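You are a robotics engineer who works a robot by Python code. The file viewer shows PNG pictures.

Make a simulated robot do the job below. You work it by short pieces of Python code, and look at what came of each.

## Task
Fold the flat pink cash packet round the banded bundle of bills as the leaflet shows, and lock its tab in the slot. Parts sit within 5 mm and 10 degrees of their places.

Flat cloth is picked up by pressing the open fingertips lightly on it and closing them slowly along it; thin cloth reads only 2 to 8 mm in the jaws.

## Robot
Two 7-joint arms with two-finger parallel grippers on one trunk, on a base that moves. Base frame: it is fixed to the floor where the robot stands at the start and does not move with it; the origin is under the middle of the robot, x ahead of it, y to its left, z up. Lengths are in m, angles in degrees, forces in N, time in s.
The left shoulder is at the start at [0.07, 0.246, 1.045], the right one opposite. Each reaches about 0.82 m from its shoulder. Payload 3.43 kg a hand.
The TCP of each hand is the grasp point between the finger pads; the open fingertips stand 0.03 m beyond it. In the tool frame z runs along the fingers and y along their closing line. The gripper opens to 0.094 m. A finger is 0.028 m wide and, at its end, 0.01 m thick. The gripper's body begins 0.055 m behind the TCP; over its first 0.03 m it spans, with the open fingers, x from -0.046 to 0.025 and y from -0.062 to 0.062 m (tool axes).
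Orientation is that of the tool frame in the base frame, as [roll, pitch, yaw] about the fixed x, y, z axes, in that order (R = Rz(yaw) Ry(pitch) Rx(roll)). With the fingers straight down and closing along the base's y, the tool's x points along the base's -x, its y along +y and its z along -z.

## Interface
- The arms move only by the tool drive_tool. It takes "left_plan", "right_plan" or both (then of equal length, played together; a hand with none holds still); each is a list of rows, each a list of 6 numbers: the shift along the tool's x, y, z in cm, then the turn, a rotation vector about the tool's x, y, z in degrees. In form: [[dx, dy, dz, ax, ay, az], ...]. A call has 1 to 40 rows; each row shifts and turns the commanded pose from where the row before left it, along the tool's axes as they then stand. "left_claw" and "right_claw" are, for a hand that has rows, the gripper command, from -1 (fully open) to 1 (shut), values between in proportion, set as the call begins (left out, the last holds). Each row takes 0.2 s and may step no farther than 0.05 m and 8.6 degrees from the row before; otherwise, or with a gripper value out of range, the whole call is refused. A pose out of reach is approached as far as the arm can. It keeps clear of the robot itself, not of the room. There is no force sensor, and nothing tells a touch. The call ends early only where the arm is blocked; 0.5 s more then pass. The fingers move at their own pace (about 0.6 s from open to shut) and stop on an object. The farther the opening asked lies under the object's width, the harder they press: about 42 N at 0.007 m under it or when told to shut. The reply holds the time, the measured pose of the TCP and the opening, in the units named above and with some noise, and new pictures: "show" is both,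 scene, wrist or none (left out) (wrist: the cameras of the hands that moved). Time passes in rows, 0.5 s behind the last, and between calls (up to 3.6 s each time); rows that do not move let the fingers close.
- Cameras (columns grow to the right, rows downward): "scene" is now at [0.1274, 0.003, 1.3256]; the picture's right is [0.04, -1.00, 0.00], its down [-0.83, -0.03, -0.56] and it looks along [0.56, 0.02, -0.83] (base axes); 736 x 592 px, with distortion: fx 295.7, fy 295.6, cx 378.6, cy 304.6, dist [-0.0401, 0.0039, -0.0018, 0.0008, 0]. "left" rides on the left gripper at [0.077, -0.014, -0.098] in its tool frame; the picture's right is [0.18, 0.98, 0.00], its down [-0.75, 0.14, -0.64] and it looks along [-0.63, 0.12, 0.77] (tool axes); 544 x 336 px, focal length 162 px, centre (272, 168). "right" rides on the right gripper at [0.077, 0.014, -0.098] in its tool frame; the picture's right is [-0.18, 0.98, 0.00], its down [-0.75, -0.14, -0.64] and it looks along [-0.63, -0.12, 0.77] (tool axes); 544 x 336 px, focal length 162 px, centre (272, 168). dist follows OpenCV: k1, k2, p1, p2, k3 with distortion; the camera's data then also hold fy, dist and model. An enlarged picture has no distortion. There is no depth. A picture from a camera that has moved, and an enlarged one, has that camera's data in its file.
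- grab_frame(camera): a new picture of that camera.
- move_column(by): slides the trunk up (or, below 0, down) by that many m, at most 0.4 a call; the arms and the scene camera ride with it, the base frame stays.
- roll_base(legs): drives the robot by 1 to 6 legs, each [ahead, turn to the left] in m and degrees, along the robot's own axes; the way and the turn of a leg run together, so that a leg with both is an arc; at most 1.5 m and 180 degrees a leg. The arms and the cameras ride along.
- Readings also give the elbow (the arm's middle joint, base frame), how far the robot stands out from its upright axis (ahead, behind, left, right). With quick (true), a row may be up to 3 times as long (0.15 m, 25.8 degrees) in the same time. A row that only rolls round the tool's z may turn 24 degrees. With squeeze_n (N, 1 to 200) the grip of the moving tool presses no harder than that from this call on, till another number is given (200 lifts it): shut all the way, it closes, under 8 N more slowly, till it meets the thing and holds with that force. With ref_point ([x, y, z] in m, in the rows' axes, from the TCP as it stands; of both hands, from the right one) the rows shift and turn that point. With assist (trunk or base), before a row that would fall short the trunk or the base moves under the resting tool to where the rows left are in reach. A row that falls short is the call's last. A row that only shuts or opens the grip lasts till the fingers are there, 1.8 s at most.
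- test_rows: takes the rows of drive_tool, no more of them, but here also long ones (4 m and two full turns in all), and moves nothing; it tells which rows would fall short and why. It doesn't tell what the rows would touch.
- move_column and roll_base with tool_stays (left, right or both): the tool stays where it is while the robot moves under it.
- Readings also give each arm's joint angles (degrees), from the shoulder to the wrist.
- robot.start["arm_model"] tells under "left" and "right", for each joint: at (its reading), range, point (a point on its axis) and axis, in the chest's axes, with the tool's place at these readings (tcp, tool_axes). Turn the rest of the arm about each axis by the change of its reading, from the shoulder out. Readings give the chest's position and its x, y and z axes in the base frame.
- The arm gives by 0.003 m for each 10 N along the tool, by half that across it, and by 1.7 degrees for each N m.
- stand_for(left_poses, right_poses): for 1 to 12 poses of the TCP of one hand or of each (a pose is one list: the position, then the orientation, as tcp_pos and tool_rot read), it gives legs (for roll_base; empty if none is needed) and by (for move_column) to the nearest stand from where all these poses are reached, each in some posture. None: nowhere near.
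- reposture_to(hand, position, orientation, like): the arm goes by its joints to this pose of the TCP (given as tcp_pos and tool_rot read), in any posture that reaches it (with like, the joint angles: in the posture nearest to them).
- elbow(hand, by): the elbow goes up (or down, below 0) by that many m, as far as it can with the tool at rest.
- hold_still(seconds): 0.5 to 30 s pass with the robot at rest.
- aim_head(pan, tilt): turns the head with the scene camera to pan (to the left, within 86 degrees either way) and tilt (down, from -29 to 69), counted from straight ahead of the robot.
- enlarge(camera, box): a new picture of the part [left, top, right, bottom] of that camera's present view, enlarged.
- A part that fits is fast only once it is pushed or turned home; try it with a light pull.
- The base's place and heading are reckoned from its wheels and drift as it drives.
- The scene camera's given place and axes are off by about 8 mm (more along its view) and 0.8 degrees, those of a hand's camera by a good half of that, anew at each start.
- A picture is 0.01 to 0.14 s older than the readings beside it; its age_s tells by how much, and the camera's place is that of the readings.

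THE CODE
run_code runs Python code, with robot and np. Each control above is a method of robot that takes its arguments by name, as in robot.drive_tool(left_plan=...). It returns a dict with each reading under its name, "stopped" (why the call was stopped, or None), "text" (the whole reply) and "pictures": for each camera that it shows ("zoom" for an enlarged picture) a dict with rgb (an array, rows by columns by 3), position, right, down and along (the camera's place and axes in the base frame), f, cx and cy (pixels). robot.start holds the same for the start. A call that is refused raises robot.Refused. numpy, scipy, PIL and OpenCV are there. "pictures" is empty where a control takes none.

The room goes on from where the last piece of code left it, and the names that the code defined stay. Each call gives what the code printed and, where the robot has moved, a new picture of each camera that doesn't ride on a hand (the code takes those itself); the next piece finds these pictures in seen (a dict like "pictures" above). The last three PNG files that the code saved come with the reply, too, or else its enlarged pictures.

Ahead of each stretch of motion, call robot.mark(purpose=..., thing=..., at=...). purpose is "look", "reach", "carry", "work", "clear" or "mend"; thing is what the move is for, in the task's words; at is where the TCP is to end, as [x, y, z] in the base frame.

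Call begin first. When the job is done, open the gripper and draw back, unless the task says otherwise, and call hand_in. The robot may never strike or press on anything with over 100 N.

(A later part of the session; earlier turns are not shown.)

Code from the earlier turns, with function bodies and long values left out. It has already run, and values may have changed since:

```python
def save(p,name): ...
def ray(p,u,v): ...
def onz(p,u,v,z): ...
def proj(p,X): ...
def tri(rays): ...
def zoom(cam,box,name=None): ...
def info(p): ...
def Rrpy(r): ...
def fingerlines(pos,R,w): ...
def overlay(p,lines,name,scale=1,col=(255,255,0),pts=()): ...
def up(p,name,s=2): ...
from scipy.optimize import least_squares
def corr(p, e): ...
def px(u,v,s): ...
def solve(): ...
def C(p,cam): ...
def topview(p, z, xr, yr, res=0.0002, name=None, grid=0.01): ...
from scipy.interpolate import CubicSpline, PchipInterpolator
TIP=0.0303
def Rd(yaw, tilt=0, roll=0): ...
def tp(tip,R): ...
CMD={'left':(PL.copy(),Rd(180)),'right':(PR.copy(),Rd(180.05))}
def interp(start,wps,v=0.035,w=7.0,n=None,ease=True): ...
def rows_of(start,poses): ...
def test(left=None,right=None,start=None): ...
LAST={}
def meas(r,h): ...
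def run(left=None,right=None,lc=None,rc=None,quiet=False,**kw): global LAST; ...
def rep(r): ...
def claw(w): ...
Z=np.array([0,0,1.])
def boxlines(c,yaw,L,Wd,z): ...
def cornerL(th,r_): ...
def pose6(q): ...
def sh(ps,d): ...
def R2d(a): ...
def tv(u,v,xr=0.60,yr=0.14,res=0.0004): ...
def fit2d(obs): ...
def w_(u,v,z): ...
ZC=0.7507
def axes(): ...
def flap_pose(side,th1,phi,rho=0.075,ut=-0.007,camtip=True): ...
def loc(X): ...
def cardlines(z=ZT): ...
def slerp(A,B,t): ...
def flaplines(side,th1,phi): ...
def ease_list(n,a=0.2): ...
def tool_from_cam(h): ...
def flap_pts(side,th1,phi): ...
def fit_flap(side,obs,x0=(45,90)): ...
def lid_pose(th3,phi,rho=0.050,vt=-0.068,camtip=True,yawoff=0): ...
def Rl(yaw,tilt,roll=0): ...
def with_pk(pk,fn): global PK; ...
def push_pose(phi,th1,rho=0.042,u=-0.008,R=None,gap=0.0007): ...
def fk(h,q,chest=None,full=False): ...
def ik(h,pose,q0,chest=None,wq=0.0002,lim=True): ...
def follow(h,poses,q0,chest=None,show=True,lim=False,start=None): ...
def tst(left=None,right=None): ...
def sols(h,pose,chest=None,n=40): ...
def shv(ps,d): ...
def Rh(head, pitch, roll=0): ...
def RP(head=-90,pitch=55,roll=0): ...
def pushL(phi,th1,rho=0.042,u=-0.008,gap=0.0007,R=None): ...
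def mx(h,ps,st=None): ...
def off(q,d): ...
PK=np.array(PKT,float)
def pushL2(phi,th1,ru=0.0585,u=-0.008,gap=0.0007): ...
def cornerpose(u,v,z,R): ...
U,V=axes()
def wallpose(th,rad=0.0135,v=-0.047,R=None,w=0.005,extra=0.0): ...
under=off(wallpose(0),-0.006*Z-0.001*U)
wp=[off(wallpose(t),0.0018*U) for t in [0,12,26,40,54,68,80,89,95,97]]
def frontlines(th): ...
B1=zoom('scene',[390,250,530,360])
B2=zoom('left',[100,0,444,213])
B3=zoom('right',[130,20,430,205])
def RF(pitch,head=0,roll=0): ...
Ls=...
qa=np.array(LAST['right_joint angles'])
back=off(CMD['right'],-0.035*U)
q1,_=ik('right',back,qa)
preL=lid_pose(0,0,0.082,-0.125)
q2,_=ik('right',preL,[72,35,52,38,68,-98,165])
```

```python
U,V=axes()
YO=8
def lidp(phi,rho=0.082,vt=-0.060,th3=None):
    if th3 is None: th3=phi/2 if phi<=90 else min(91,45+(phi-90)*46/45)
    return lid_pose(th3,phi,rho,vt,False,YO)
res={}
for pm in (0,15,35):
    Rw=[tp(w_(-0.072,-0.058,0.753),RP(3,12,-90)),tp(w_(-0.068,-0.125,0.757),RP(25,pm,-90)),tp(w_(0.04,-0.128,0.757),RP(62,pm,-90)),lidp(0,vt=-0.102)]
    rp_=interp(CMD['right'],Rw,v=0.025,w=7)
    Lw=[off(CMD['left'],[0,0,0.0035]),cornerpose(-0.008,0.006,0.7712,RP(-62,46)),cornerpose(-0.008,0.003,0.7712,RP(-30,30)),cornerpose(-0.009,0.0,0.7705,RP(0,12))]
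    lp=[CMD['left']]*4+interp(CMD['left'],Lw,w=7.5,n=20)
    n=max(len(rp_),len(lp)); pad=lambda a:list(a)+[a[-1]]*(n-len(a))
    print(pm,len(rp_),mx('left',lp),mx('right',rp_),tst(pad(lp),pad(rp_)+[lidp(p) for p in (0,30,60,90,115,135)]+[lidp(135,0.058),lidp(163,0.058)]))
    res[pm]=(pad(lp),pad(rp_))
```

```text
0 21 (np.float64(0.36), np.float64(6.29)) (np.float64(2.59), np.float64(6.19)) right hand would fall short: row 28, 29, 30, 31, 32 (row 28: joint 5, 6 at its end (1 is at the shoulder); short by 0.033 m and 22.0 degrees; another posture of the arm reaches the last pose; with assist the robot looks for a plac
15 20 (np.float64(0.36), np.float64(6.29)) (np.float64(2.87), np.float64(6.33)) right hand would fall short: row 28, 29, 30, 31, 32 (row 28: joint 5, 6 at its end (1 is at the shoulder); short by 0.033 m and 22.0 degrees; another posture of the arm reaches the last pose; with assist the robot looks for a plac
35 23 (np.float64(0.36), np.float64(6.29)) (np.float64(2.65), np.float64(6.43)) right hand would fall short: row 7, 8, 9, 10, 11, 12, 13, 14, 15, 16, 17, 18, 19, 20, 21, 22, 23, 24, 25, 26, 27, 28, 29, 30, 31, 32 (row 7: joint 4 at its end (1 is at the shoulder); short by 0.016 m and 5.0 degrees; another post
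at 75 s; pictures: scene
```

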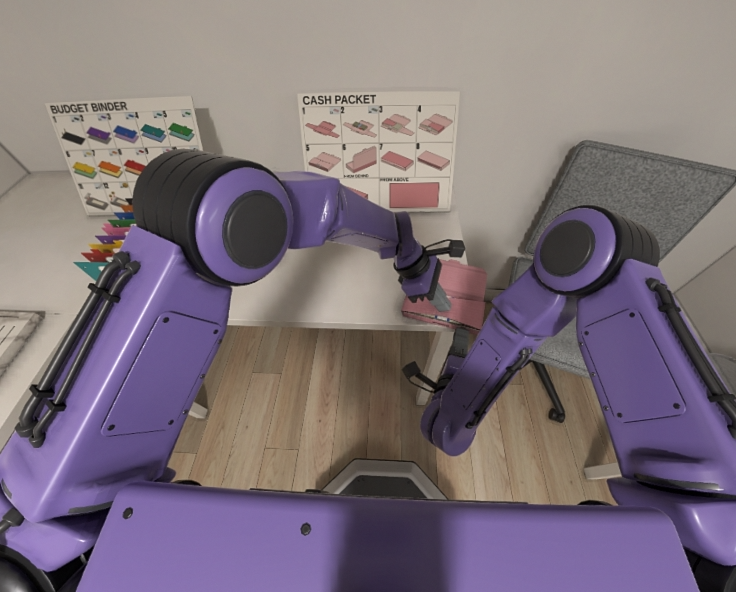

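```python
preL=lidp(0,vt=-0.115)
q2,e=ik('right',preL,[82,33,20,50,-145,100,95]); print(q2.round(0),e)
q=follow('right',[lidp(0)]+[lidp(p) for p in (30,60,90,115,135)]+[lidp(135,0.058),lidp(163,0.058)],q2,lim=True)
def jpath(h,qa,qb,n=11):
    for t in np.linspace(0,1,n):
        P,R_,pts=fk(h,qa+(qb-qa)*t,None,True); tip=P+TIP*R_[:,2]; cam=P+R_@[0.077,0.014,-0.098]
        print(round(t,1),'tip',tip.round(3),(loc(tip)*1000).round(0),'z',R_[:,2].round(2),'cam',cam.round(2),'wrist',pts[5].round(2),'elb',pts[3].round(2))
for back in (tp(w_(-0.075,-0.065,0.753),RP(3,12,-90)),tp(w_(-0.07,-0.13,0.757),RP(20,5,-90))):
    q1=follow('right',[back],qa,lim=True); jpath('right',q1,q2)
```

```text
[  85.   36.   21.   51. -143.  102.   97.] 1.2741307693562586e-06
0 [  86.   32.   22.   55. -138.   94.   98.] 0.0 elbow [ 0.21 -0.39  1.  ]
1 [  92.   39.   28.   64. -144.   91.   69.] 0.0 elbow [ 0.19 -0.42  1.03]
2 [  97.   47.   33.   75. -151.   88.   40.] 0.0 elbow [ 0.17 -0.45  1.04]
3 [  99.   56.   37.   85. -159.   84.   13.] 0.0 elbow [ 0.14 -0.47  1.05]
4 [ 101.   60.   36.   93. -163.   81.  -13.] 0.0 elbow [ 0.12 -0.49  1.05]
5 [ 104.   60.   30.   97. -164.   81.  -36.] 0.0 elbow [ 0.12 -0.49  1.06]
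6 [  99.   56.   33.   91. -164.   85.  -38.] 0.0 elbow [ 0.13 -0.48  1.05]
7 [  99.   54.   29.   91. -164.   84.  -67.] 0.0 elbow [ 0.14 -0.47  1.05]
0 [ 105.   -8.   22.  133.  -92. -144.  -37.] 0.0 elbow [ 0.24 -0.19  1.09]
0.0 tip [ 0.301 -0.168  0.753] [-75. -65. 753.] z [ 0.96 -0.2  -0.21] cam [ 0.2  -0.07  0.79] wrist [ 0.09 -0.12  0.8 ] elb [ 0.24 -0.19  1.09]
0.1 tip [ 0.313 -0.214  0.697] [ -51. -106.  697.] z [ 0.81 -0.44 -0.38] cam [ 0.25 -0.11  0.79] wrist [ 0.13 -0.12  0.78] elb [ 0.24 -0.21  1.08]
0.2 tip [ 0.317 -0.233  0.634] [ -43. -124.  634.] z [ 0.62 -0.52 -0.59] cam [ 0.29 -0.17  0.77] wrist [ 0.18 -0.12  0.77] elb [ 0.25 -0.24  1.07]
0.3 tip [ 0.323 -0.226  0.578] [ -39. -115.  578.] z [ 0.43 -0.43 -0.79] cam [ 0.31 -0.22  0.73] wrist [ 0.23 -0.13  0.75] elb [ 0.25 -0.26  1.06]
0.4 tip [ 0.34  -0.202  0.538] [-28. -87. 538.] z [ 0.3  -0.21 -0.93] cam [ 0.31 -0.25  0.68] wrist [ 0.27 -0.16  0.74] elb [ 0.25 -0.28  1.05]
0.5 tip [ 0.37  -0.174  0.522] [ -7. -53. 522.] z [ 0.25  0.07 -0.97] cam [ 0.32 -0.26  0.64] wrist [ 0.32 -0.19  0.74] elb [ 0.24 -0.3   1.04]
0.6 tip [ 0.407 -0.154  0.532] [ 24. -24. 532.] z [ 0.25  0.36 -0.9 ] cam [ 0.33 -0.25  0.61] wrist [ 0.35 -0.23  0.73] elb [ 0.24 -0.33  1.03]
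0.7 tip [ 0.445 -0.152  0.566] [ 60. -12. 566.] z [ 0.29  0.6  -0.74] cam [ 0.35 -0.25  0.62] wrist [ 0.38 -0.29  0.73] elb [ 0.23 -0.35  1.02]
0.8 tip [ 0.476 -0.172  0.617] [ 96. -23. 617.] z [ 0.34  0.78 -0.52] cam [ 0.36 -0.26  0.65] wrist [ 0.4  -0.34  0.73] elb [ 0.22 -0.37  1.01]
0.9 tip [ 0.495 -0.213  0.681] [124. -58. 681.] z [ 0.37  0.89 -0.26] cam [ 0.37 -0.3   0.7 ] wrist [ 0.41 -0.41  0.74] elb [ 0.21 -0.39  1.  ]
1.0 tip [ 0.499 -0.273  0.751] [ 144. -115.  751.] z [ 0.39  0.92 -0.  ] cam [ 0.38 -0.36  0.76] wrist [ 0.41 -0.48  0.75] elb [ 0.19 -0.41  1.  ]
0 [  99.   16.    3.  136. -129. -164.  -35.] 0.0 elbow [ 0.24 -0.33  1.06]
0.0 tip [ 0.289 -0.232  0.757] [ -70. -130.  757.] z [ 0.99  0.09 -0.09] cam [ 0.16 -0.17  0.78] wrist [ 0.07 -0.25  0.78] elb [ 0.24 -0.33  1.06]
0.1 tip [ 0.317 -0.308  0.703] [ -23. -195.  703.] z [ 0.95 -0.23 -0.21] cam [ 0.22 -0.22  0.77] wrist [ 0.11 -0.26  0.75] elb [ 0.23 -0.34  1.05]
0.2 tip [ 0.324 -0.363  0.641] [  -2. -247.  641.] z [ 0.8  -0.45 -0.4 ] cam [ 0.26 -0.28  0.75] wrist [ 0.15 -0.26  0.73] elb [ 0.23 -0.34  1.04]
0.3 tip [ 0.322 -0.389  0.579] [   2. -273.  579.] z [ 0.6  -0.52 -0.61] cam [ 0.29 -0.35  0.72] wrist [ 0.19 -0.27  0.71] elb [ 0.23 -0.35  1.04]
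0.4 tip [ 0.321 -0.385  0.525] [   1. -269.  525.] z [ 0.41 -0.43 -0.8 ] cam [ 0.29 -0.39  0.67] wrist [ 0.23 -0.29  0.7 ] elb [ 0.22 -0.36  1.03]
0.5 tip [ 0.332 -0.356  0.491] [   3. -238.  491.] z [ 0.28 -0.2  -0.94] cam [ 0.28 -0.41  0.62] wrist [ 0.27 -0.31  0.7 ] elb [ 0.22 -0.37  1.02]
0.6 tip [ 0.356 -0.314  0.484] [  16. -191.  484.] z [ 0.22  0.1  -0.97] cam [ 0.29 -0.39  0.59] wrist [ 0.31 -0.34  0.7 ] elb [ 0.22 -0.38  1.02]
0.7 tip [ 0.393 -0.274  0.51 ] [  42. -143.  510.] z [ 0.24  0.42 -0.88] cam [ 0.3  -0.36  0.59] wrist [ 0.34 -0.37  0.7 ] elb [ 0.21 -0.38  1.01]
0.8 tip [ 0.435 -0.248  0.568] [  75. -107.  568.] z [ 0.29  0.69 -0.67] cam [ 0.33 -0.34  0.62] wrist [ 0.37 -0.4   0.71] elb [ 0.21 -0.39  1.01]
0.9 tip [ 0.473 -0.246  0.651] [112. -95. 651.] z [ 0.36  0.86 -0.36] cam [ 0.35 -0.33  0.69] wrist [ 0.4  -0.44  0.73] elb [ 0.2 -0.4  1. ]
1.0 tip [ 0.499 -0.273  0.751] [ 144. -115.  751.] z [ 0.39  0.92 -0.  ] cam [ 0.38 -0.36  0.76] wrist [ 0.41 -0.48  0.75] elb [ 0.19 -0.41  1.  ]
at 75 s; pictures: none, as the robot has not moved
```

```python
tail=[lidp(p) for p in (0,30,60,90,115,135)]+[lidp(135,0.058),lidp(163,0.058)]
ok=[]
for (ua,ha,pa) in [(-0.02,10,20),(0.0,20,30),(0.02,20,40)]:
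  for (ub,hb,pb) in [(0.09,45,35),(0.09,45,50),(0.09,65,35),(0.09,65,50),(0.11,30,45)]:
    Rw=[tp(w_(-0.068,-0.062,0.753),RP(2,12,-90)),tp(w_(-0.06,-0.115,0.755),RP(4,13,-90)),tp(w_(ua,-0.13,0.758),RP(ha,pa,-90)),tp(w_(ub,-0.125,0.758),RP(hb,pb,-90)),lidp(0,vt=-0.102)]
    rp_=interp(CMD['right'],Rw,v=0.03,w=8)
    t=tst(None,rp_+tail) if len(rp_)<=32 else 'long'
    print((ua,ha,pa),(ub,hb,pb),len(rp_),t[:110])
    if t.startswith('every'): ok.append(Rw)
```

```text
(-0.02, 10, 20) (0.09, 45, 35) 22 right hand would fall short: row 10, 11, 12, 13, 14, 15, 16, 17, 18, 19, 20, 21, 22, 23, 24, 26, 27, 28, 29, 3
(-0.02, 10, 20) (0.09, 45, 50) 25 right hand would fall short: row 10, 11, 12, 13, 14, 15, 16, 17, 18, 19, 20, 21, 22, 23, 24, 25, 26, 27, 28, 2
(-0.02, 10, 20) (0.09, 65, 35) 23 right hand would fall short: row 11, 12, 13, 14, 15, 16, 17, 18, 19, 20, 21, 22, 23, 24, 25, 27, 28, 29, 30, 3
(-0.02, 10, 20) (0.09, 65, 50) 26 right hand would fall short: row 11, 12, 13, 14, 15, 16, 17, 18, 19, 20, 21, 22, 23, 24, 25, 26, 27, 28, 30, 3
(-0.02, 10, 20) (0.11, 30, 45) 24 right hand would fall short: row 10, 11, 12, 13, 14, 15, 16, 17, 18, 19, 20, 21, 22, 23, 24, 25, 26, 27, 28, 2
(0.0, 20, 30) (0.09, 45, 35) 21 right hand would fall short: row 9, 10, 11, 12, 13, 14, 15, 16, 17, 18, 19, 20, 21, 22, 23, 24, 25, 26, 27, 28
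(0.0, 20, 30) (0.09, 45, 50) 24 right hand would fall short: row 10, 11, 12, 13, 14, 15, 16, 17, 18, 19, 20, 21, 22, 23, 24, 25, 26, 27, 28, 2
(0.0, 20, 30) (0.09, 65, 35) 23 right hand would fall short: row 10, 11, 12, 13, 14, 15, 16, 17, 18, 19, 20, 21, 22, 23, 24, 25, 26, 27, 28, 2
(0.0, 20, 30) (0.09, 65, 50) 26 right hand would fall short: row 10, 11, 12, 13, 14, 15, 16, 17, 18, 19, 20, 21, 22, 23, 24, 25, 26, 27, 28, 2
(0.0, 20, 30) (0.11, 30, 45) 25 right hand would fall short: row 10, 11, 12, 13, 14, 15, 16, 17, 18, 19, 20, 21, 22, 23, 24, 25, 26, 27, 28, 2
(0.02, 20, 40) (0.09, 45, 35) 23 right hand would fall short: row 12, 13, 14, 15, 16, 17, 18, 19, 20, 21, 22, 23, 24, 25, 26, 27, 28, 29, 30, 3
(0.02, 20, 40) (0.09, 45, 50) 25 right hand would fall short: row 15, 16, 17, 18, 19, 20, 21, 22, 23, 24, 25, 26, 27, 28, 29, 30, 31, 32, 33 (r
(0.02, 20, 40) (0.09, 65, 35) 24 right hand would fall short: row 13, 14, 15, 16, 17, 18, 19, 20, 21, 22, 23, 24, 25, 26, 27, 28, 29, 30, 31, 3
(0.02, 20, 40) (0.09, 65, 50) 26 right hand would fall short: row 14, 15, 16, 17, 18, 19, 20, 21, 22, 23, 24, 25, 26, 27, 28, 29, 30, 31, 32, 3
(0.02, 20, 40) (0.11, 30, 45) 25 right hand would fall short: row 10, 11, 12, 13, 14, 15, 16, 17, 18, 19, 20, 21, 22, 23, 24, 25, 26, 27, 28, 2
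at 75 s; pictures: scene
```

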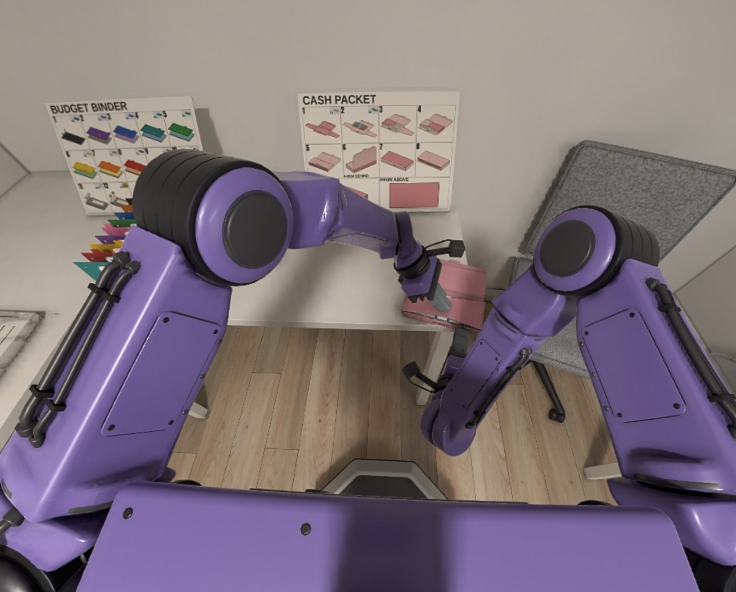

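```python
def ik_tip(h,tip,wr,q0,elb=None):
    def f(a):
        q=np.r_[a,wr]; P,R_,pts=fk(h,q,None,True)
        return np.r_[(P+TIP*R_[:,2]-tip)*100,0.003*(a-q0[:4])]
    s=least_squares(f,q0[:4]); return np.r_[s.x,wr]
back=tp(w_(-0.068,-0.060,0.753),RP(0,12,-90))
q1=follow('right',[back],qa,lim=True,show=False)
preL=lidp(0,vt=-0.104); q2,e=ik('right',preL,q2)
def wristpath(tips,q5mid=-135,n=22,pw=1.0):
    T=PchipInterpolator(np.linspace(0,1,len(tips)),np.array(tips)); out=[]; qs=[]
    for t in np.linspace(0,1,n+1)[1:]:
        q0=q1+(q2-q1)*t
        wr=q0[4:].copy(); wr[0]=PchipInterpolator([0,.5,1],[q1[4],q5mid,q2[4]])(t); wr[1]=q1[5]+(q2[5]-q1[5])*t**pw
        q=ik_tip('right',T(t),wr,q0); out.append(fk('right',q)); qs.append(q)
    out[-1]=preL
    return out,qs
tips=[w_(-0.068,-0.060,0.753),w_(-0.055,-0.125,0.75),w_(0.02,-0.14,0.745),w_(0.10,-0.13,0.745),preL[0]+TIP*preL[1][:,2]]
for q5m in (-120,-150,-162):
    out,qs=wristpath(tips,q5m)
    print(q5m,mx('right',[back]+out),tst(None,[back]+out+tail)[:250])
for o,q in list(zip(out,qs))[::2]: print(q.round(0),o[1][:,2].round(2),o[1][:,0].round(2))
```

```text
-120 (np.float64(3.05), np.float64(26.22)) every row is in reach
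-150 (np.float64(3.05), np.float64(24.87)) right hand would fall short: row 6, 7, 8 (row 6: joint 4 at its end (1 is at the shoulder); short by 0.006 m and 6.0 degrees; another posture of the arm reaches the last pose; with assist the robot looks for a place from which the
-162 (np.float64(3.05), np.float64(23.56)) right hand would fall short: row 5, 6, 7, 8, 9 (row 5: joint 4 at its end (1 is at the shoulder); short by 0.004 m and 3.0 degrees; another posture of the arm reaches the last pose; with assist the robot looks for a place from whi
[ 109.   -5.   23.  135. -101. -131.  -34.] [ 0.93 -0.23 -0.3 ] [0.31 0.92 0.24]
[ 119.    2.   18.  142. -121. -109.  -21.] [ 0.87 -0.18 -0.46] [0.45 0.68 0.59]
[ 129.    6.   12.  146. -137.  -87.   -9.] [ 0.8  -0.12 -0.59] [0.59 0.34 0.73]
[ 137.    7.    5.  145. -150.  -65.    4.] [ 0.71 -0.07 -0.7 ] [ 0.7  -0.    0.71]
[ 141.    9.    2.  139. -159.  -43.   16.] [ 0.62 -0.04 -0.78] [ 0.72 -0.37  0.59]
[ 142.   13.    0.  129. -162.  -21.   29.] [ 0.51  0.02 -0.86] [ 0.59 -0.74  0.33]
[ 140.   19.   -1.  117. -162.    1.   41.] [ 0.39  0.15 -0.91] [ 0.26 -0.96 -0.05]
[ 134.   31.    1.  103. -161.   23.   53.] [ 0.33  0.41 -0.85] [-0.2  -0.85 -0.48]
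[ 118.   50.   15.   88. -159.   45.   66.] [ 0.4   0.73 -0.56] [-0.61 -0.24 -0.75]
[ 104.   47.   21.   74. -154.   67.   78.] [ 0.38  0.85 -0.36] [-0.82  0.13 -0.56]
[  92.   39.   22.   59. -147.   89.   91.] [ 0.38  0.92 -0.13] [-0.91  0.35 -0.21]
at 75 s; pictures: scene
```

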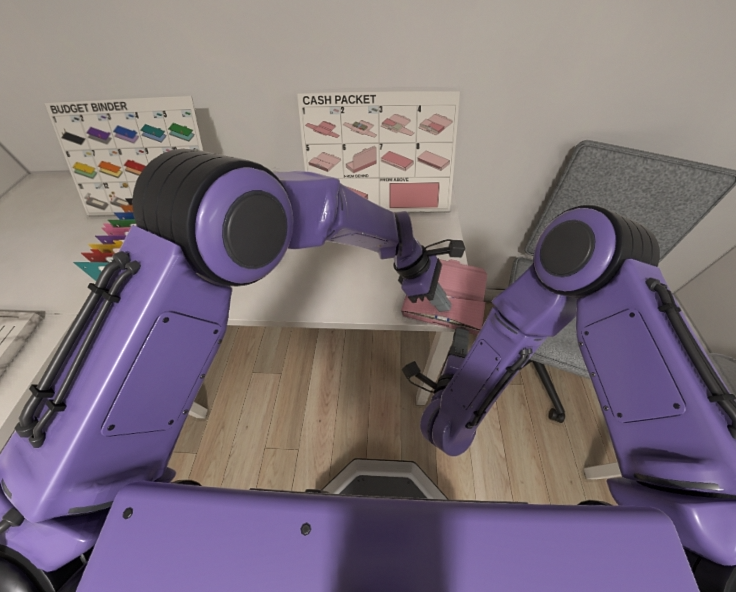

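```python
YO=9
def lidp(phi,rho=0.082,vt=-0.060,th3=None):
    if th3 is None: th3=phi/2 if phi<=90 else min(91,45+(phi-90)*46/45)
    return lid_pose(th3,phi,rho,vt,True,YO)
tail=[lidp(p) for p in (0,30,60,90,115,135)]+[lidp(135,0.058),lidp(163,0.058)]
preL=lidp(0,vt=-0.104); q2,e=ik('right',preL,[77,47,50,55,69,-85,157]); print(q2.round(0),e)
def handpts(h,w=0.016):
    P=[]
    def box(x0,x1,y0,y1,z0,z1,n=4):
        for x in np.linspace(x0,x1,n):
            for y in np.linspace(y0,y1,n+2):
                for z in np.linspace(z0,z1,n): P.append([x,y,z])
    for s_ in(1,-1):
        box(-.014,.014,s_*w/2,s_*(w/2+.011),0,.0303,3); box(-.014,.014,s_*w/2,s_*(w/2+.018),-.055,0,3)
    box(-.046,.025,-.062,.062,-.085,-.055); box(-.05,.04,-.06,.06,-.2,-.085)
    sy=-0.014 if h=='left' else 0.014
    box(.06,.105,sy-.02,sy+.02,-.13,-.085,3)
    return np.array(P)
def boxdist(X,lo,hi): return np.linalg.norm(np.maximum(np.maximum(lo-X,X-hi),0),axis=1).min()
def clear(h,ps,w=0.016,extra=None):
    H=handpts(h,w); U,V=axes(); out=[]
    for p,R in ps:
        X=p+H@R.T; Lc=np.c_[(X-np.r_[PK[:2],0])@U,(X-np.r_[PK[:2],0])@V,X[:,2]]
        d=[boxdist(X,np.array([.352,-.2003,.725]),np.array([.95,.9,.75])),boxdist(Lc,np.array([-.055,-.089,.75]),np.array([.042,.089,.773])),boxdist(Lc,np.array([.04,-.087,.75]),np.array([.165,.087,.752]))]
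        out.append(np.round(np.array(d)*1000))
    return np.array(out).T
def wristpath(tips,mid,n=26):
    T=PchipInterpolator(np.linspace(0,1,len(tips)),np.array(tips)); out=[]; qs=[]
    for t in np.linspace(0,1,n+1)[1:]:
        q0=q1+(q2-q1)*t
        wr=np.array([CubicSpline([0,.5,1],[q1[4+i],mid[i],q2[4+i]])(t) for i in range(3)])
        q=ik_tip('right',T(t),wr,q0); out.append(fk('right',q)); qs.append(q)
    out[-1]=preL
    return out,qs
tips=[w_(-0.068,-0.060,0.753),w_(-0.06,-0.13,0.76),w_(0.0,-0.15,0.77),w_(0.085,-0.14,0.765),preL[0]+TIP*preL[1][:,2]]
for mid in ([-20,-70,55],[-20,-55,55],[-35,-85,50]):
    out,qs=wristpath(tips,mid)
    a=np.array(rows_of(back,out)); print(mid,np.linalg.norm(a[:,3:],axis=1).sum().round(),mx('right',[back]+out),tst(None,[back]+out[1::2]+tail)[:200])
    print(clear('right',out[::2]))
for o,q in list(zip(out,qs))[::3]: print(q.round(0),o[1][:,2].round(2),o[1][:,0].round(2))
```

```text
[ 77.  46.  50.  53.  69. -87. 158.] 2.183912842185355e-06
[-20, -70, 55] 453.0 (np.float64(3.05), np.float64(39.84)) right hand would fall short: row 6, 7, 8, 9, 10, 11, 19, 20, 21, 22 (row 6: the arm would meet the other arm; short by 0.011 m and 16.0 degrees; another posture of the arm reaches the last pose; with 
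[[ 42.  39.  36.  36.  49.  46.  54.  59.  75.  77.  75.  69.  62.]
 [  6.   4.   4.   4.  25.  25.  38.  38.  51.  51.  57.  65.  80.]
 [104.  99.  87.  90.  70.  74.  53.  49.  56.  54.  48.  36.  23.]]
[-20, -55, 55] 468.0 (np.float64(3.05), np.float64(59.9)) every row is in reach
[[ 42.  37.  37.  41.  53.  45.  52.  59.  73.  76.  72.  68.  62.]
 [  6.   2.   7.   8.  25.  28.  41.  37.  49.  51.  55.  65.  81.]
 [103.  97.  86.  88.  79.  73.  54.  47.  58.  53.  45.  35.  23.]]
[-35, -85, 50] 444.0 (np.float64(3.05), np.float64(22.4)) right hand would fall short: row 7, 8, 9, 10, 11, 12, 19, 20, 21, 22 (row 7: the arm would meet the other arm; short by 0.022 m and 27.0 degrees; another posture of the arm reaches the last pose; with
[[ 43.  42.  37.  47.  38.  49.  50.  58.  67.  77.  76.  70.  62.]
 [  7.   5.   6.   7.  16.  25.  27.  40.  40.  51.  61.  65.  79.]
 [104. 101.  91.  88.  76.  66.  57.  46.  46.  47.  44.  37.  23.]]
[ 108.   -7.   27.  132.  -88. -135.  -34.] [ 0.9  -0.35 -0.27] [0.4  0.9  0.17]
[ 114.   -1.   33.  130.  -79. -118.  -14.] [ 0.67 -0.61 -0.42] [0.71 0.38 0.6 ]
[ 120.    7.   35.  123.  -67. -104.    6.] [ 0.35 -0.73 -0.58] [ 0.51 -0.37  0.78]
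[125.  15.  33. 112. -52. -93.  28.] [ 0.01 -0.65 -0.76] [-0.25 -0.74  0.63]
[126.  26.  30.  98. -35. -85.  50.] [-0.24 -0.3  -0.92] [-0.91 -0.26  0.32]
[119.  45.  34.  85. -15. -80.  73.] [-0.24  0.33 -0.91] [-0.73  0.57  0.39]
[103.  54.  45.  72.   7. -79.  98.] [-0.04  0.75 -0.66] [0.05 0.66 0.75]
[ 91.  53.  49.  63.  32. -80. 123.] [ 0.15  0.91 -0.39] [0.69 0.18 0.7 ]
[ 80.  48.  50.  56.  59. -84. 149.] [ 0.34  0.93 -0.1 ] [ 0.92 -0.32  0.22]
at 75 s; pictures: scene
```

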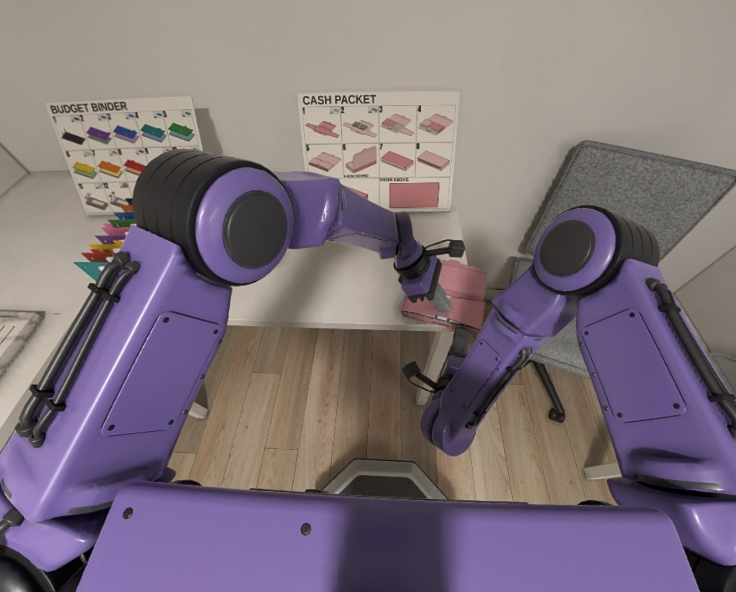

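```python
Rw=[tp(w_(-0.072,-0.062,0.752),Rh(-15,14,-82)),
    tp([0.295,-0.245,0.755],Rh(-18,38,-10)),
    tp([0.335,-0.300,0.765],Rh(-12,62,80)),
    tp([0.395,-0.320,0.770],Rh(5,80,190)),
    tp([0.455,-0.318,0.770],Rh(40,72,300)),
    tp([0.495,-0.295,0.760],Rh(60,40,385)),preL]
rp_=interp(CMD['right'],Rw,v=0.02,w=17,n=36)
Lw=[off(CMD['left'],[0,0,0.0035]),cornerpose(-0.008,0.006,0.7712,RP(-62,46)),cornerpose(-0.008,0.003,0.7712,RP(-30,30)),cornerpose(-0.009,0.0,0.7705,RP(0,12))]
lp=[CMD['left']]*12+interp(CMD['left'],Lw,w=7.5,n=24)
print(mx('right',rp_),mx('left',lp))
print(clear('right',rp_[::2]))
print(tst(lp[1::2],rp_[1::2]+tail))
print(tst(lp,rp_+tail[:1]))
q=follow('right',rp_[2::3]+tail,qa,lim=False)
```

```text
(np.float64(2.27), np.float64(17.85)) (np.float64(0.31), np.float64(5.24))
[[ 13.  27.  44.  46.  49.  67.  74.  90.  93. 101.  99. 101. 100.  86.
   79.  67.  61.  57.]
 [  0.   0.  12.   5.  21.  45.  63.  77.  70.  77.  75.  87.  86.  91.
   88.  85.  87.  89.]
 [ 80.  94. 109. 102. 100.  99.  92.  90.  87.  82.  77.  68.  65.  49.
   39.  29.  20.  17.]]
right hand would fall short: row 5, 6 (row 5: joint 4 at its end (1 is at the shoulder); short by 0.023 m and 20.0 degrees; another posture of the arm reaches the last pose; with assist the robot looks for a place from which the r
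right hand would fall short: row 9, 10, 11, 12 (row 9: joint 4 at its end (1 is at the shoulder); short by 0.009 m and 6.0 degrees; another posture of the arm reaches the last pose; with assist the robot looks for a place from whi
0 [ 105.   -5.   26.  129.  -96. -139.  -43.] 0.0 elbow [ 0.24 -0.21  1.09]
1 [ 106.    0.   28.  134.  -96. -137.  -27.] 0.0 elbow [ 0.24 -0.23  1.1 ]
2 [ 115.   29.   26.  144. -120. -111.  -13.] 0.47 elbow [ 0.2  -0.38  1.13]
3 [ 144.   10.    7.  144. -131.  -52.   26.] 0.16 elbow [ 0.15 -0.29  1.26]
4 [ 150.   25.    0.  134. -116.  -28.   31.] 0.0 elbow [ 0.11 -0.37  1.26]
5 [146.  31.   5. 119. -66. -34.  33.] 0.0 elbow [ 0.12 -0.39  1.24]
6 [140.  34.   8. 104. -36. -39.  56.] 0.0 elbow [ 0.14 -0.4   1.21]
7 [135.  32.   7.  95. -14. -35.  86.] 0.0 elbow [ 0.15 -0.4   1.2 ]
8 [121.  45.  19.  81.  14. -46. 104.] 0.0 elbow [ 0.15 -0.44  1.13]
9 [100.  49.  33.  67.  43. -66. 128.] 0.0 elbow [ 0.16 -0.46  1.05]
10 [ 82.  47.  46.  56.  64. -84. 151.] 0.0 elbow [ 0.17 -0.44  0.99]
11 [ 77.  46.  49.  53.  70. -87. 158.] 0.0 elbow [ 0.16 -0.44  0.98]
12 [ 78.  42.  49.  56.  70. -81. 154.] 0.0 elbow [ 0.18 -0.43  0.98]
13 [ 82.  48.  52.  65.  67. -80. 124.] 0.0 elbow [ 0.16 -0.45  1.  ]
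14 [ 85.  55.  54.  75.  63. -79.  94.] 0.0 elbow [ 0.14 -0.47  1.01]
15 [ 86.  61.  56.  85.  57. -79.  65.] 0.0 elbow [ 0.12 -0.49  1.02]
16 [ 86.  66.  57.  92.  51. -77.  39.] 0.0 elbow [ 0.1  -0.5   1.02]
17 [ 84.  68.  57.  96.  45. -76.  18.] 0.0 elbow [ 0.08 -0.51  1.01]
18 [ 81.  64.  58.  90.  48. -79.  19.] 0.0 elbow [ 0.1  -0.5   1.01]
19 [ 78.  64.  60.  90.  42. -77.  -9.] 0.0 elbow [ 0.1 -0.5  1. ]
at 75 s; pictures: scene
```

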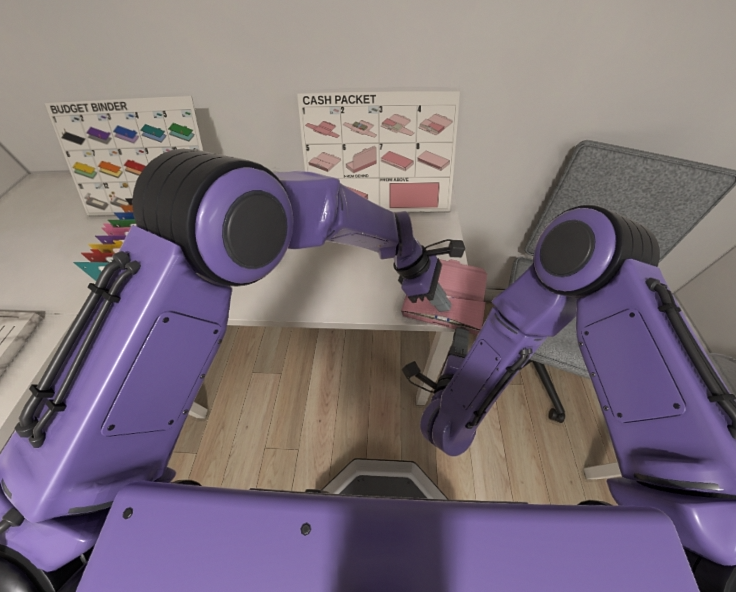

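```python
Rw=[tp(w_(-0.070,-0.060,0.748),Rh(-15,13,-86)),
    tp([0.295,-0.235,0.735],Rh(-20,22,-35)),
    tp([0.345,-0.295,0.735],Rh(-18,48,40)),
    tp([0.375,-0.315,0.750],Rh(-10,68,110)),
    tp([0.410,-0.320,0.765],Rh(5,82,200)),
    tp([0.455,-0.318,0.770],Rh(40,72,300)),
    tp([0.495,-0.295,0.760],Rh(60,40,385)),preL]
rp_=interp(CMD['right'],Rw,v=0.016,w=17,n=37)
lp=[CMD['left']]*13+interp(CMD['left'],Lw,w=7.5,n=24)
print(mx('right',rp_),mx('left',lp))
print(clear('right',rp_[:18]))
print(tst(lp[::2],rp_[::2]+tail))
print(tst(lp,rp_+tail[:1]))
```

```text
(np.float64(2.12), np.float64(18.82)) (np.float64(0.31), np.float64(5.24))
[[ 13.  17.  23.  32.  39.  43.  46.  48.  49.  52.  55.  60.  59.  61.
   68.  80.  84.  81.]
 [  0.   0.   0.   3.  10.  11.  10.  11.  21.  30.  34.  38.  25.  22.
   42.  58.  56.  57.]
 [ 80.  84.  91.  99. 106. 107. 105. 103. 104. 101.  94.  86.  83.  78.
   76.  80.  87.  83.]]
every row is in reach
every row is in reach
at 75 s; pictures: scene
```

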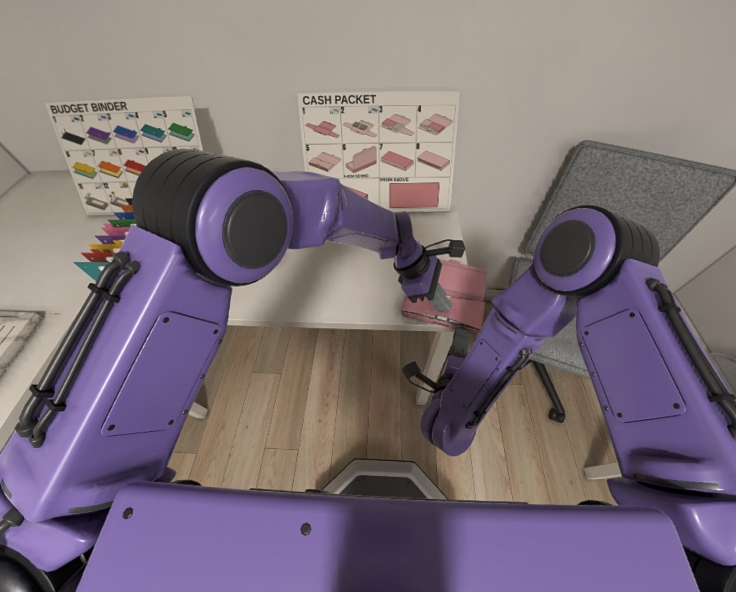

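```python
t=tst(None,rp_+tail[:1]); print(t)
assert t.startswith('every')
robot.mark(purpose='reach',thing='lid of the packet, at its right edge',at=lidp(0)[0].round(4).tolist())
r=run(right=rp_,rc=claw(0.016),quick=True)
def lidlines(th3,phi,lip=0,tab=0):
    U,V=axes(); f=lambda a:np.cos(np.radians(a))*U+np.sin(np.radians(a))*Z
    H3=np.r_[PK[:2],ZC]+0.0397*U; H4=H3+0.022*f(th3); H5=H4+0.082*f(phi); H6=H5+0.013*f(phi+lip); T=H6+0.008*f(phi+lip+tab)
    k=[H3+.086*V,H4+.086*V,H5+.086*V,H6+.074*V,H6+.016*V,T+.012*V,T-.012*V,H6-.016*V,H6-.074*V,H5-.086*V,H4-.086*V,H3-.086*V]
    return [(k[i],k[i+1]) for i in range(11)]+[(k[1],k[10]),(k[2],k[9])]
B1=zoom('scene',[390,235,545,355])
overlay(C(B1,'scene'),frontlines(48)+flaplines(-1,90,180)+lidlines(0,0)+fingerlines(*meas(r,'right'),r['right_width']+.0018),'a.png',1.5)
B2=zoom('left',[100,0,444,213]); overlay(C(B2,'left'),frontlines(48)+flaplines(-1,90,180)+lidlines(0,0),'b.png',2)
B3=zoom('right',[170,70,390,205]); overlay(C(B3,'right'),lidlines(0,0),'c.png',2)
```

```text
every row is in reach
left tip [ 0.3825 -0.124   0.7763] err mm [0.9 1.4 1.7] deg [ 0.1 -0.4  0.1] w 0.0 q [124.0, -19.5, 20.6, 77.0, -153.1, 52.0, -121.1]
right tip [ 0.5005 -0.2624  0.7499] err mm [-1.4  0.3 -0.8] deg [ 0.1 -0.2  0.1] w 0.0157 q [73.1, 47.6, 57.8, 53.7, 62.4, -84.9, 159.2]
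t 82.3 chest [-0.1129, -0.0, 1.0443]
at 82 s; pictures: scene, a.png, b.png, c.png
```

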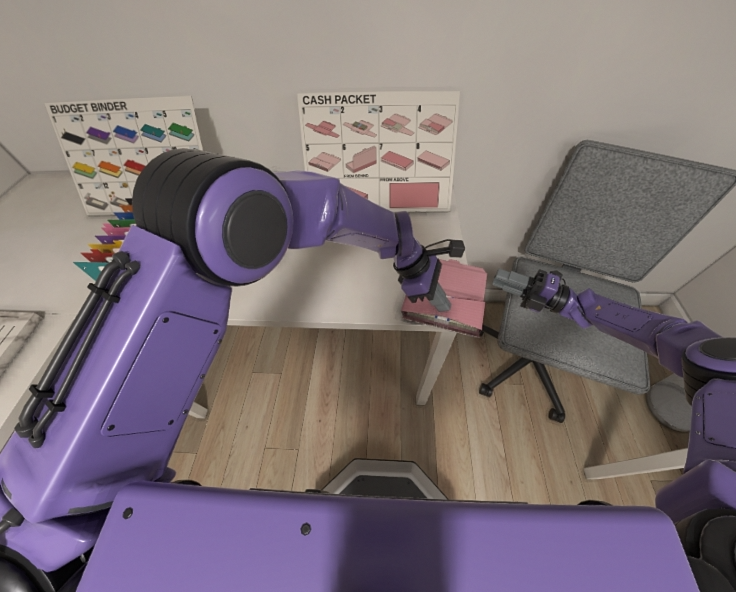

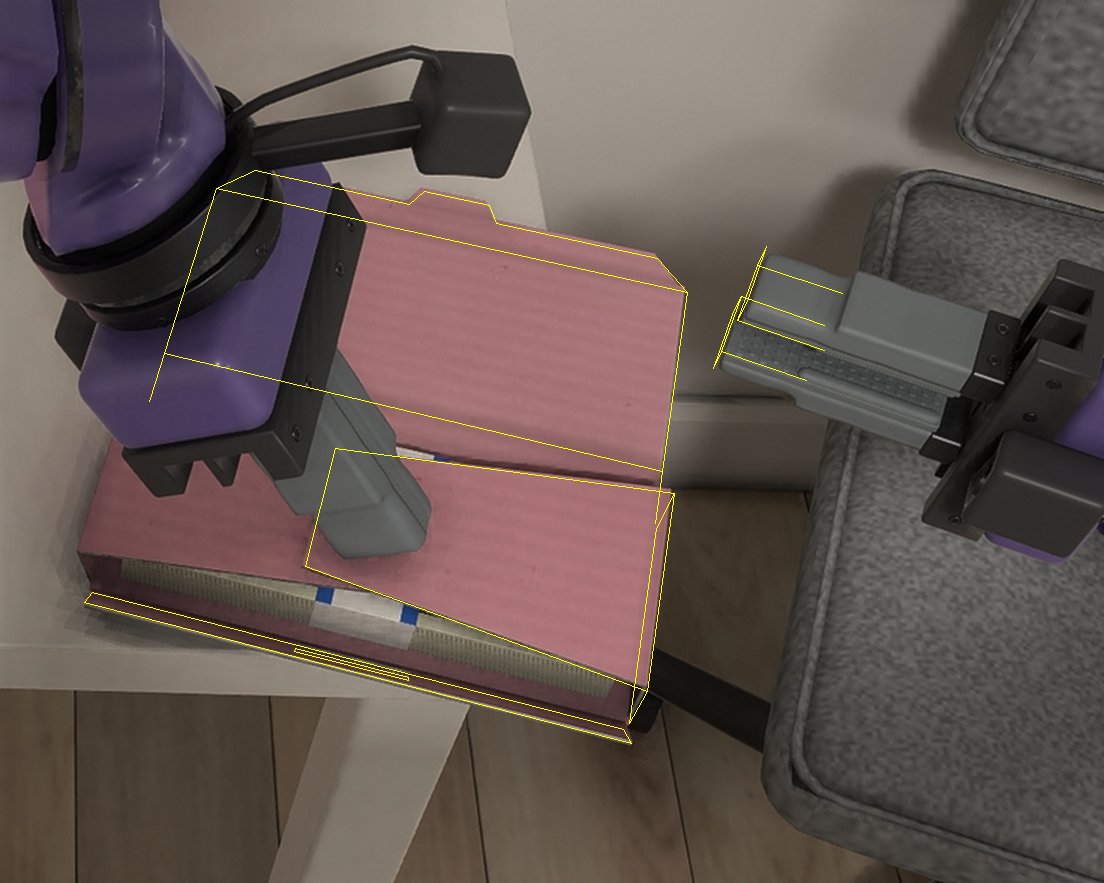

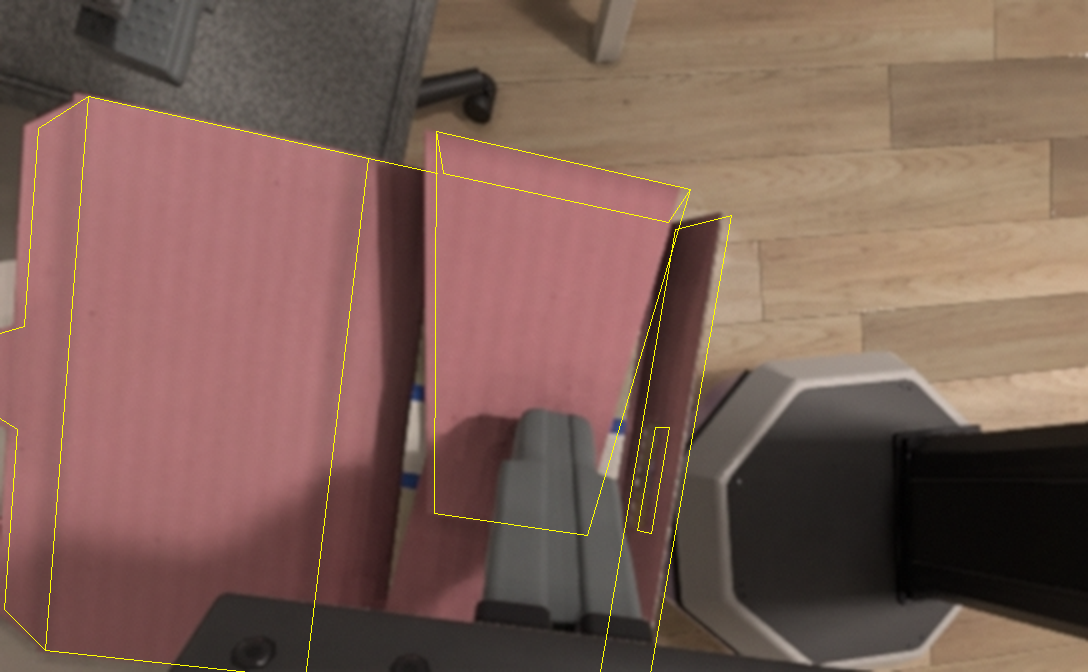

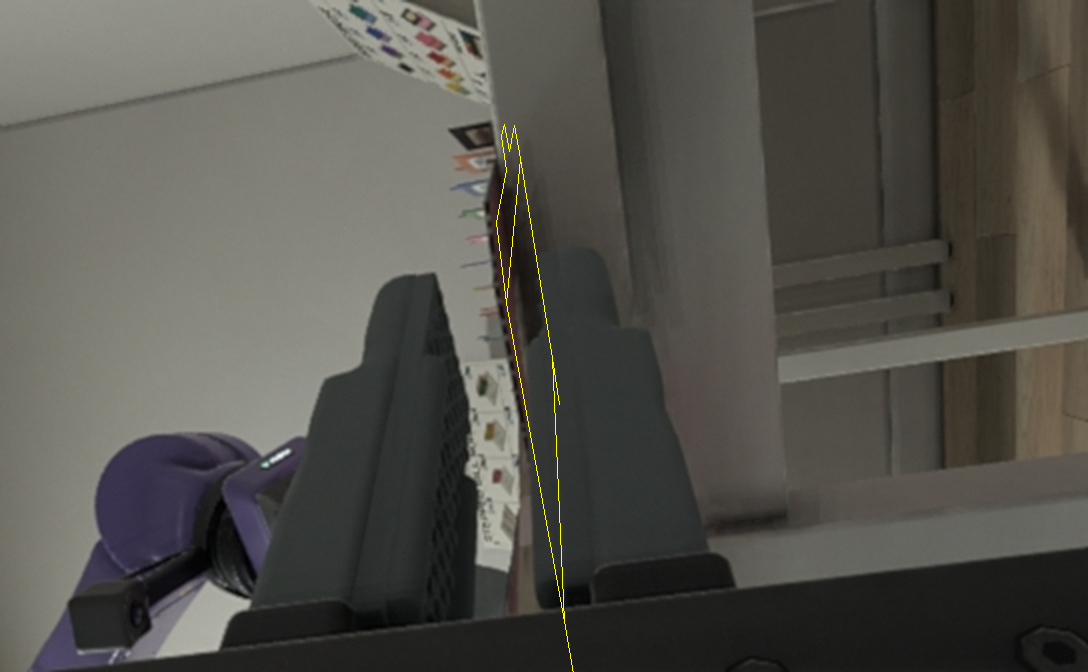

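```python
U,V=axes(); PK[:2]+=0.001*U[:2]
OR=np.array([0.001,0,0.001])
r=run(right=interp(CMD['right'],[off(lidp(0),OR)],n=5),quiet=True)
Lw=[off(CMD['left'],[0,0,0.003]),cornerpose(-0.008,0.005,0.7706,RP(-62,46)),cornerpose(-0.007,0.002,0.7706,RP(-30,30)),cornerpose(-0.008,0.0,0.7706,RP(0,12))]
lp=interp(CMD['left'],Lw,w=7.0,n=24)
t=tst(lp); print(t,mx('left',lp)); assert t.startswith('every')
robot.mark(purpose='work',thing='side flaps, held down from the front',at=lp[-1][0].round(4).tolist())
r=run(left=lp,right=[CMD['right']],rc=1,squeeze_n=20)
B1=zoom('scene',[390,235,545,355])
overlay(C(B1,'scene'),frontlines(50)+flaplines(-1,90,180)+lidlines(0,0),'a.png',1.5)
B2=zoom('left',[130,60,414,235]); up(B2,'b.png')
```

```text
every row is in reach (np.float64(0.3), np.float64(5.24))
left tip [ 0.3855 -0.1242  0.7832] err mm [-0.6 -0.3 -1.1] deg [ 0.3  0.3 -0. ] w 0.0 q [70.2, 5.7, 69.3, 102.3, -161.2, -103.5, -41.9]
right tip [ 0.5159 -0.2212  0.7521] err mm [ 0.6 -0.8  0.4] deg [ 0.  -0.2  0.1] w 0.0004 q [72.6, 44.5, 60.7, 55.2, 59.6, -78.3, 156.3]
t 88.7 chest [-0.1115, 0.0, 1.0456]
at 89 s; pictures: scene, a.png, b.png
```

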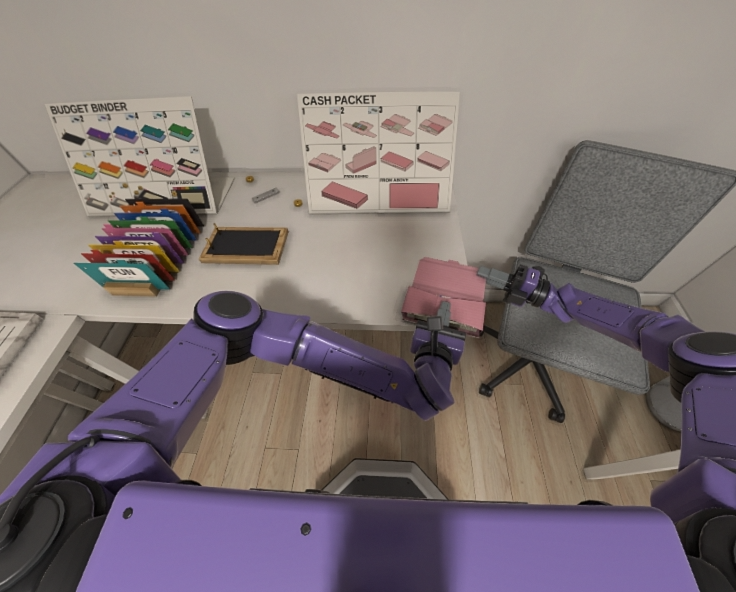

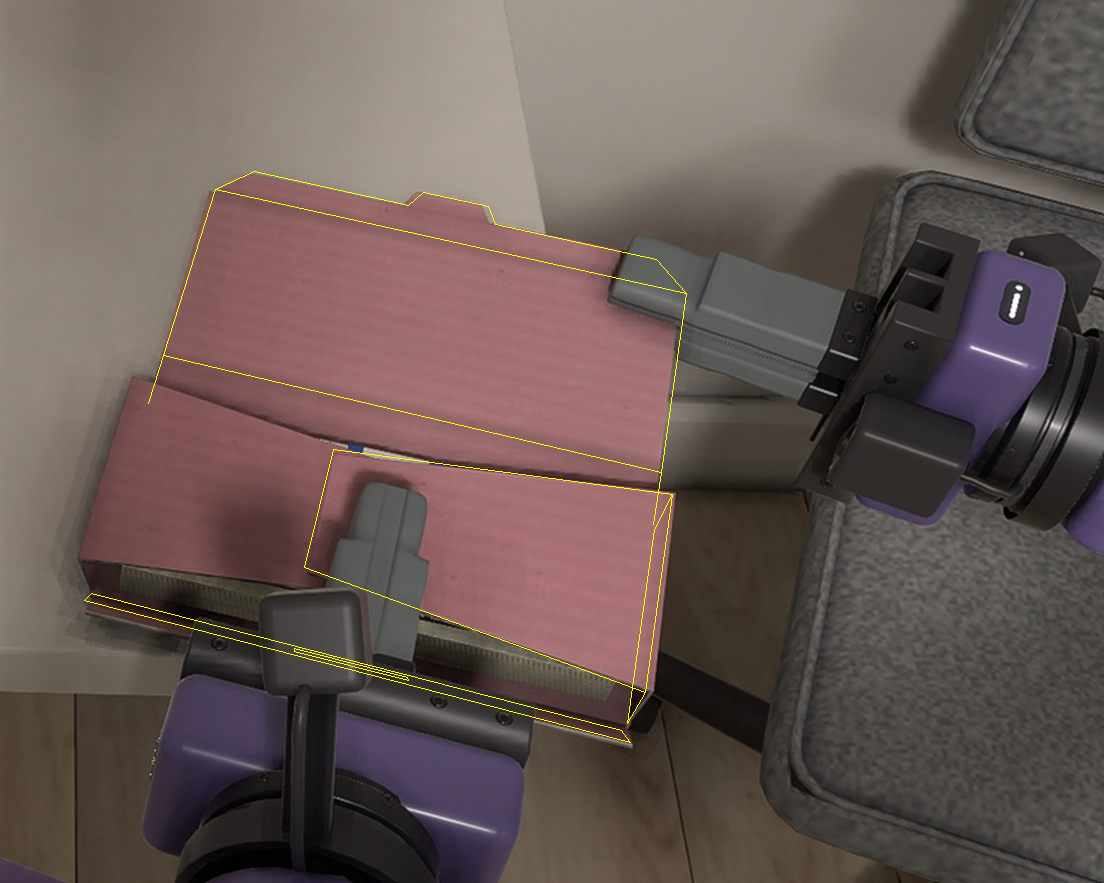

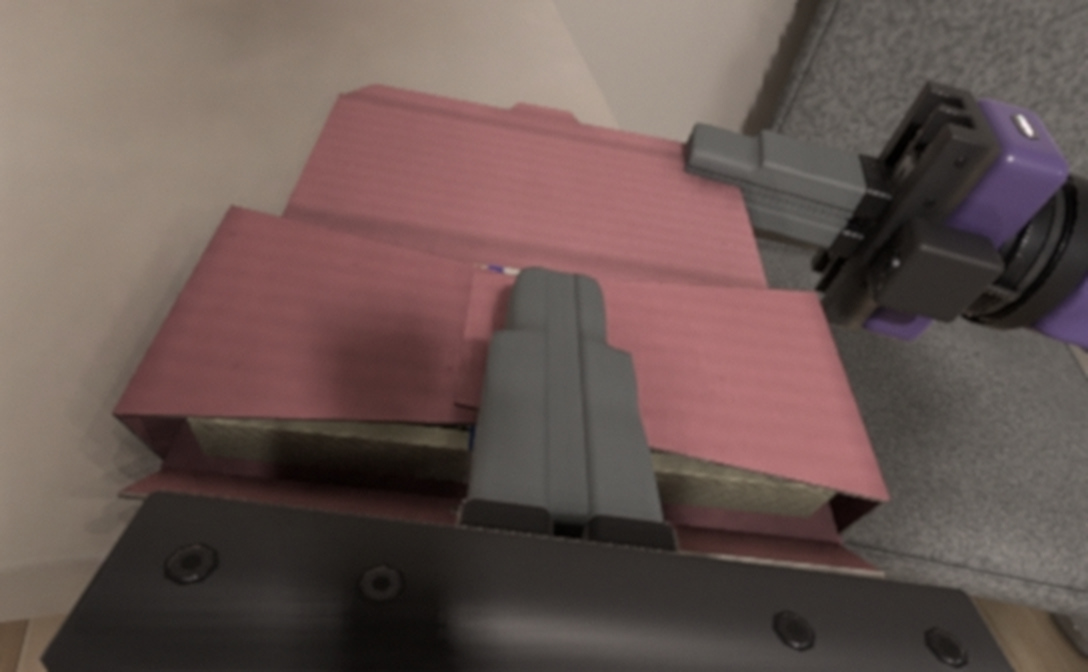

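```python
cs=C(B1,'scene'); c2=C(B2,'left')
for n,a,b in [('Lroot n',(79,557),(113,413)),('Lroot f',(133,376),(233,205)),('Rroot n',(655,693),(890,500)),('Rroot f',(674,491),(815,293)),('wallL top',(84,611),(119,496)),('wallR top',(631,745),(884,573)),('lidL',(211,192),(339,95)),('Rtip n',(304,568),(455,404)),('bundle nl bottom',(127,587),(203,453)),('bundle nr bottom',(610,699),(818,516)),('base nl',(88,590),(163,459))]:
    X,e=tri([ray(cs,*px(*a,1.5)),ray(c2,*px(*b,2))]); print(n,(loc(X)*1000).round(1),np.round(np.array(e)*1000,1))
S=zoom('scene',[395,295,455,340],'a.png'); S=zoom('scene',[445,300,505,345],'b.png')
```

```text
Lroot n [-37.9  90.8 766.3] [0.5 0.5]
Lroot f [ 37.6  91.6 767.3] [0.8 0.8]
Rroot n [-36.1 -89.4 770. ] [0.7 0.7]
Rroot f [ 38.8 -86.7 771.6] [0.2 0.2]
wallL top [-53.7  84.7 760.1] [0.1 0.1]
wallR top [-53.2 -85.6 764.8] [0.5 0.5]
lidL [141.4  87.2 751.4] [0.1 0.1]
Rtip n [-12.4  20.3 753.7] [1. 1.]
bundle nl bottom [-38.8  74.1 756.6] [0.1 0.1]
bundle nr bottom [-33.4 -79.4 755.1] [0.2 0.2]
base nl [-36.2  87.1 746. ] [0.7 0.7]
at 89 s; pictures: a.png, b.png
```

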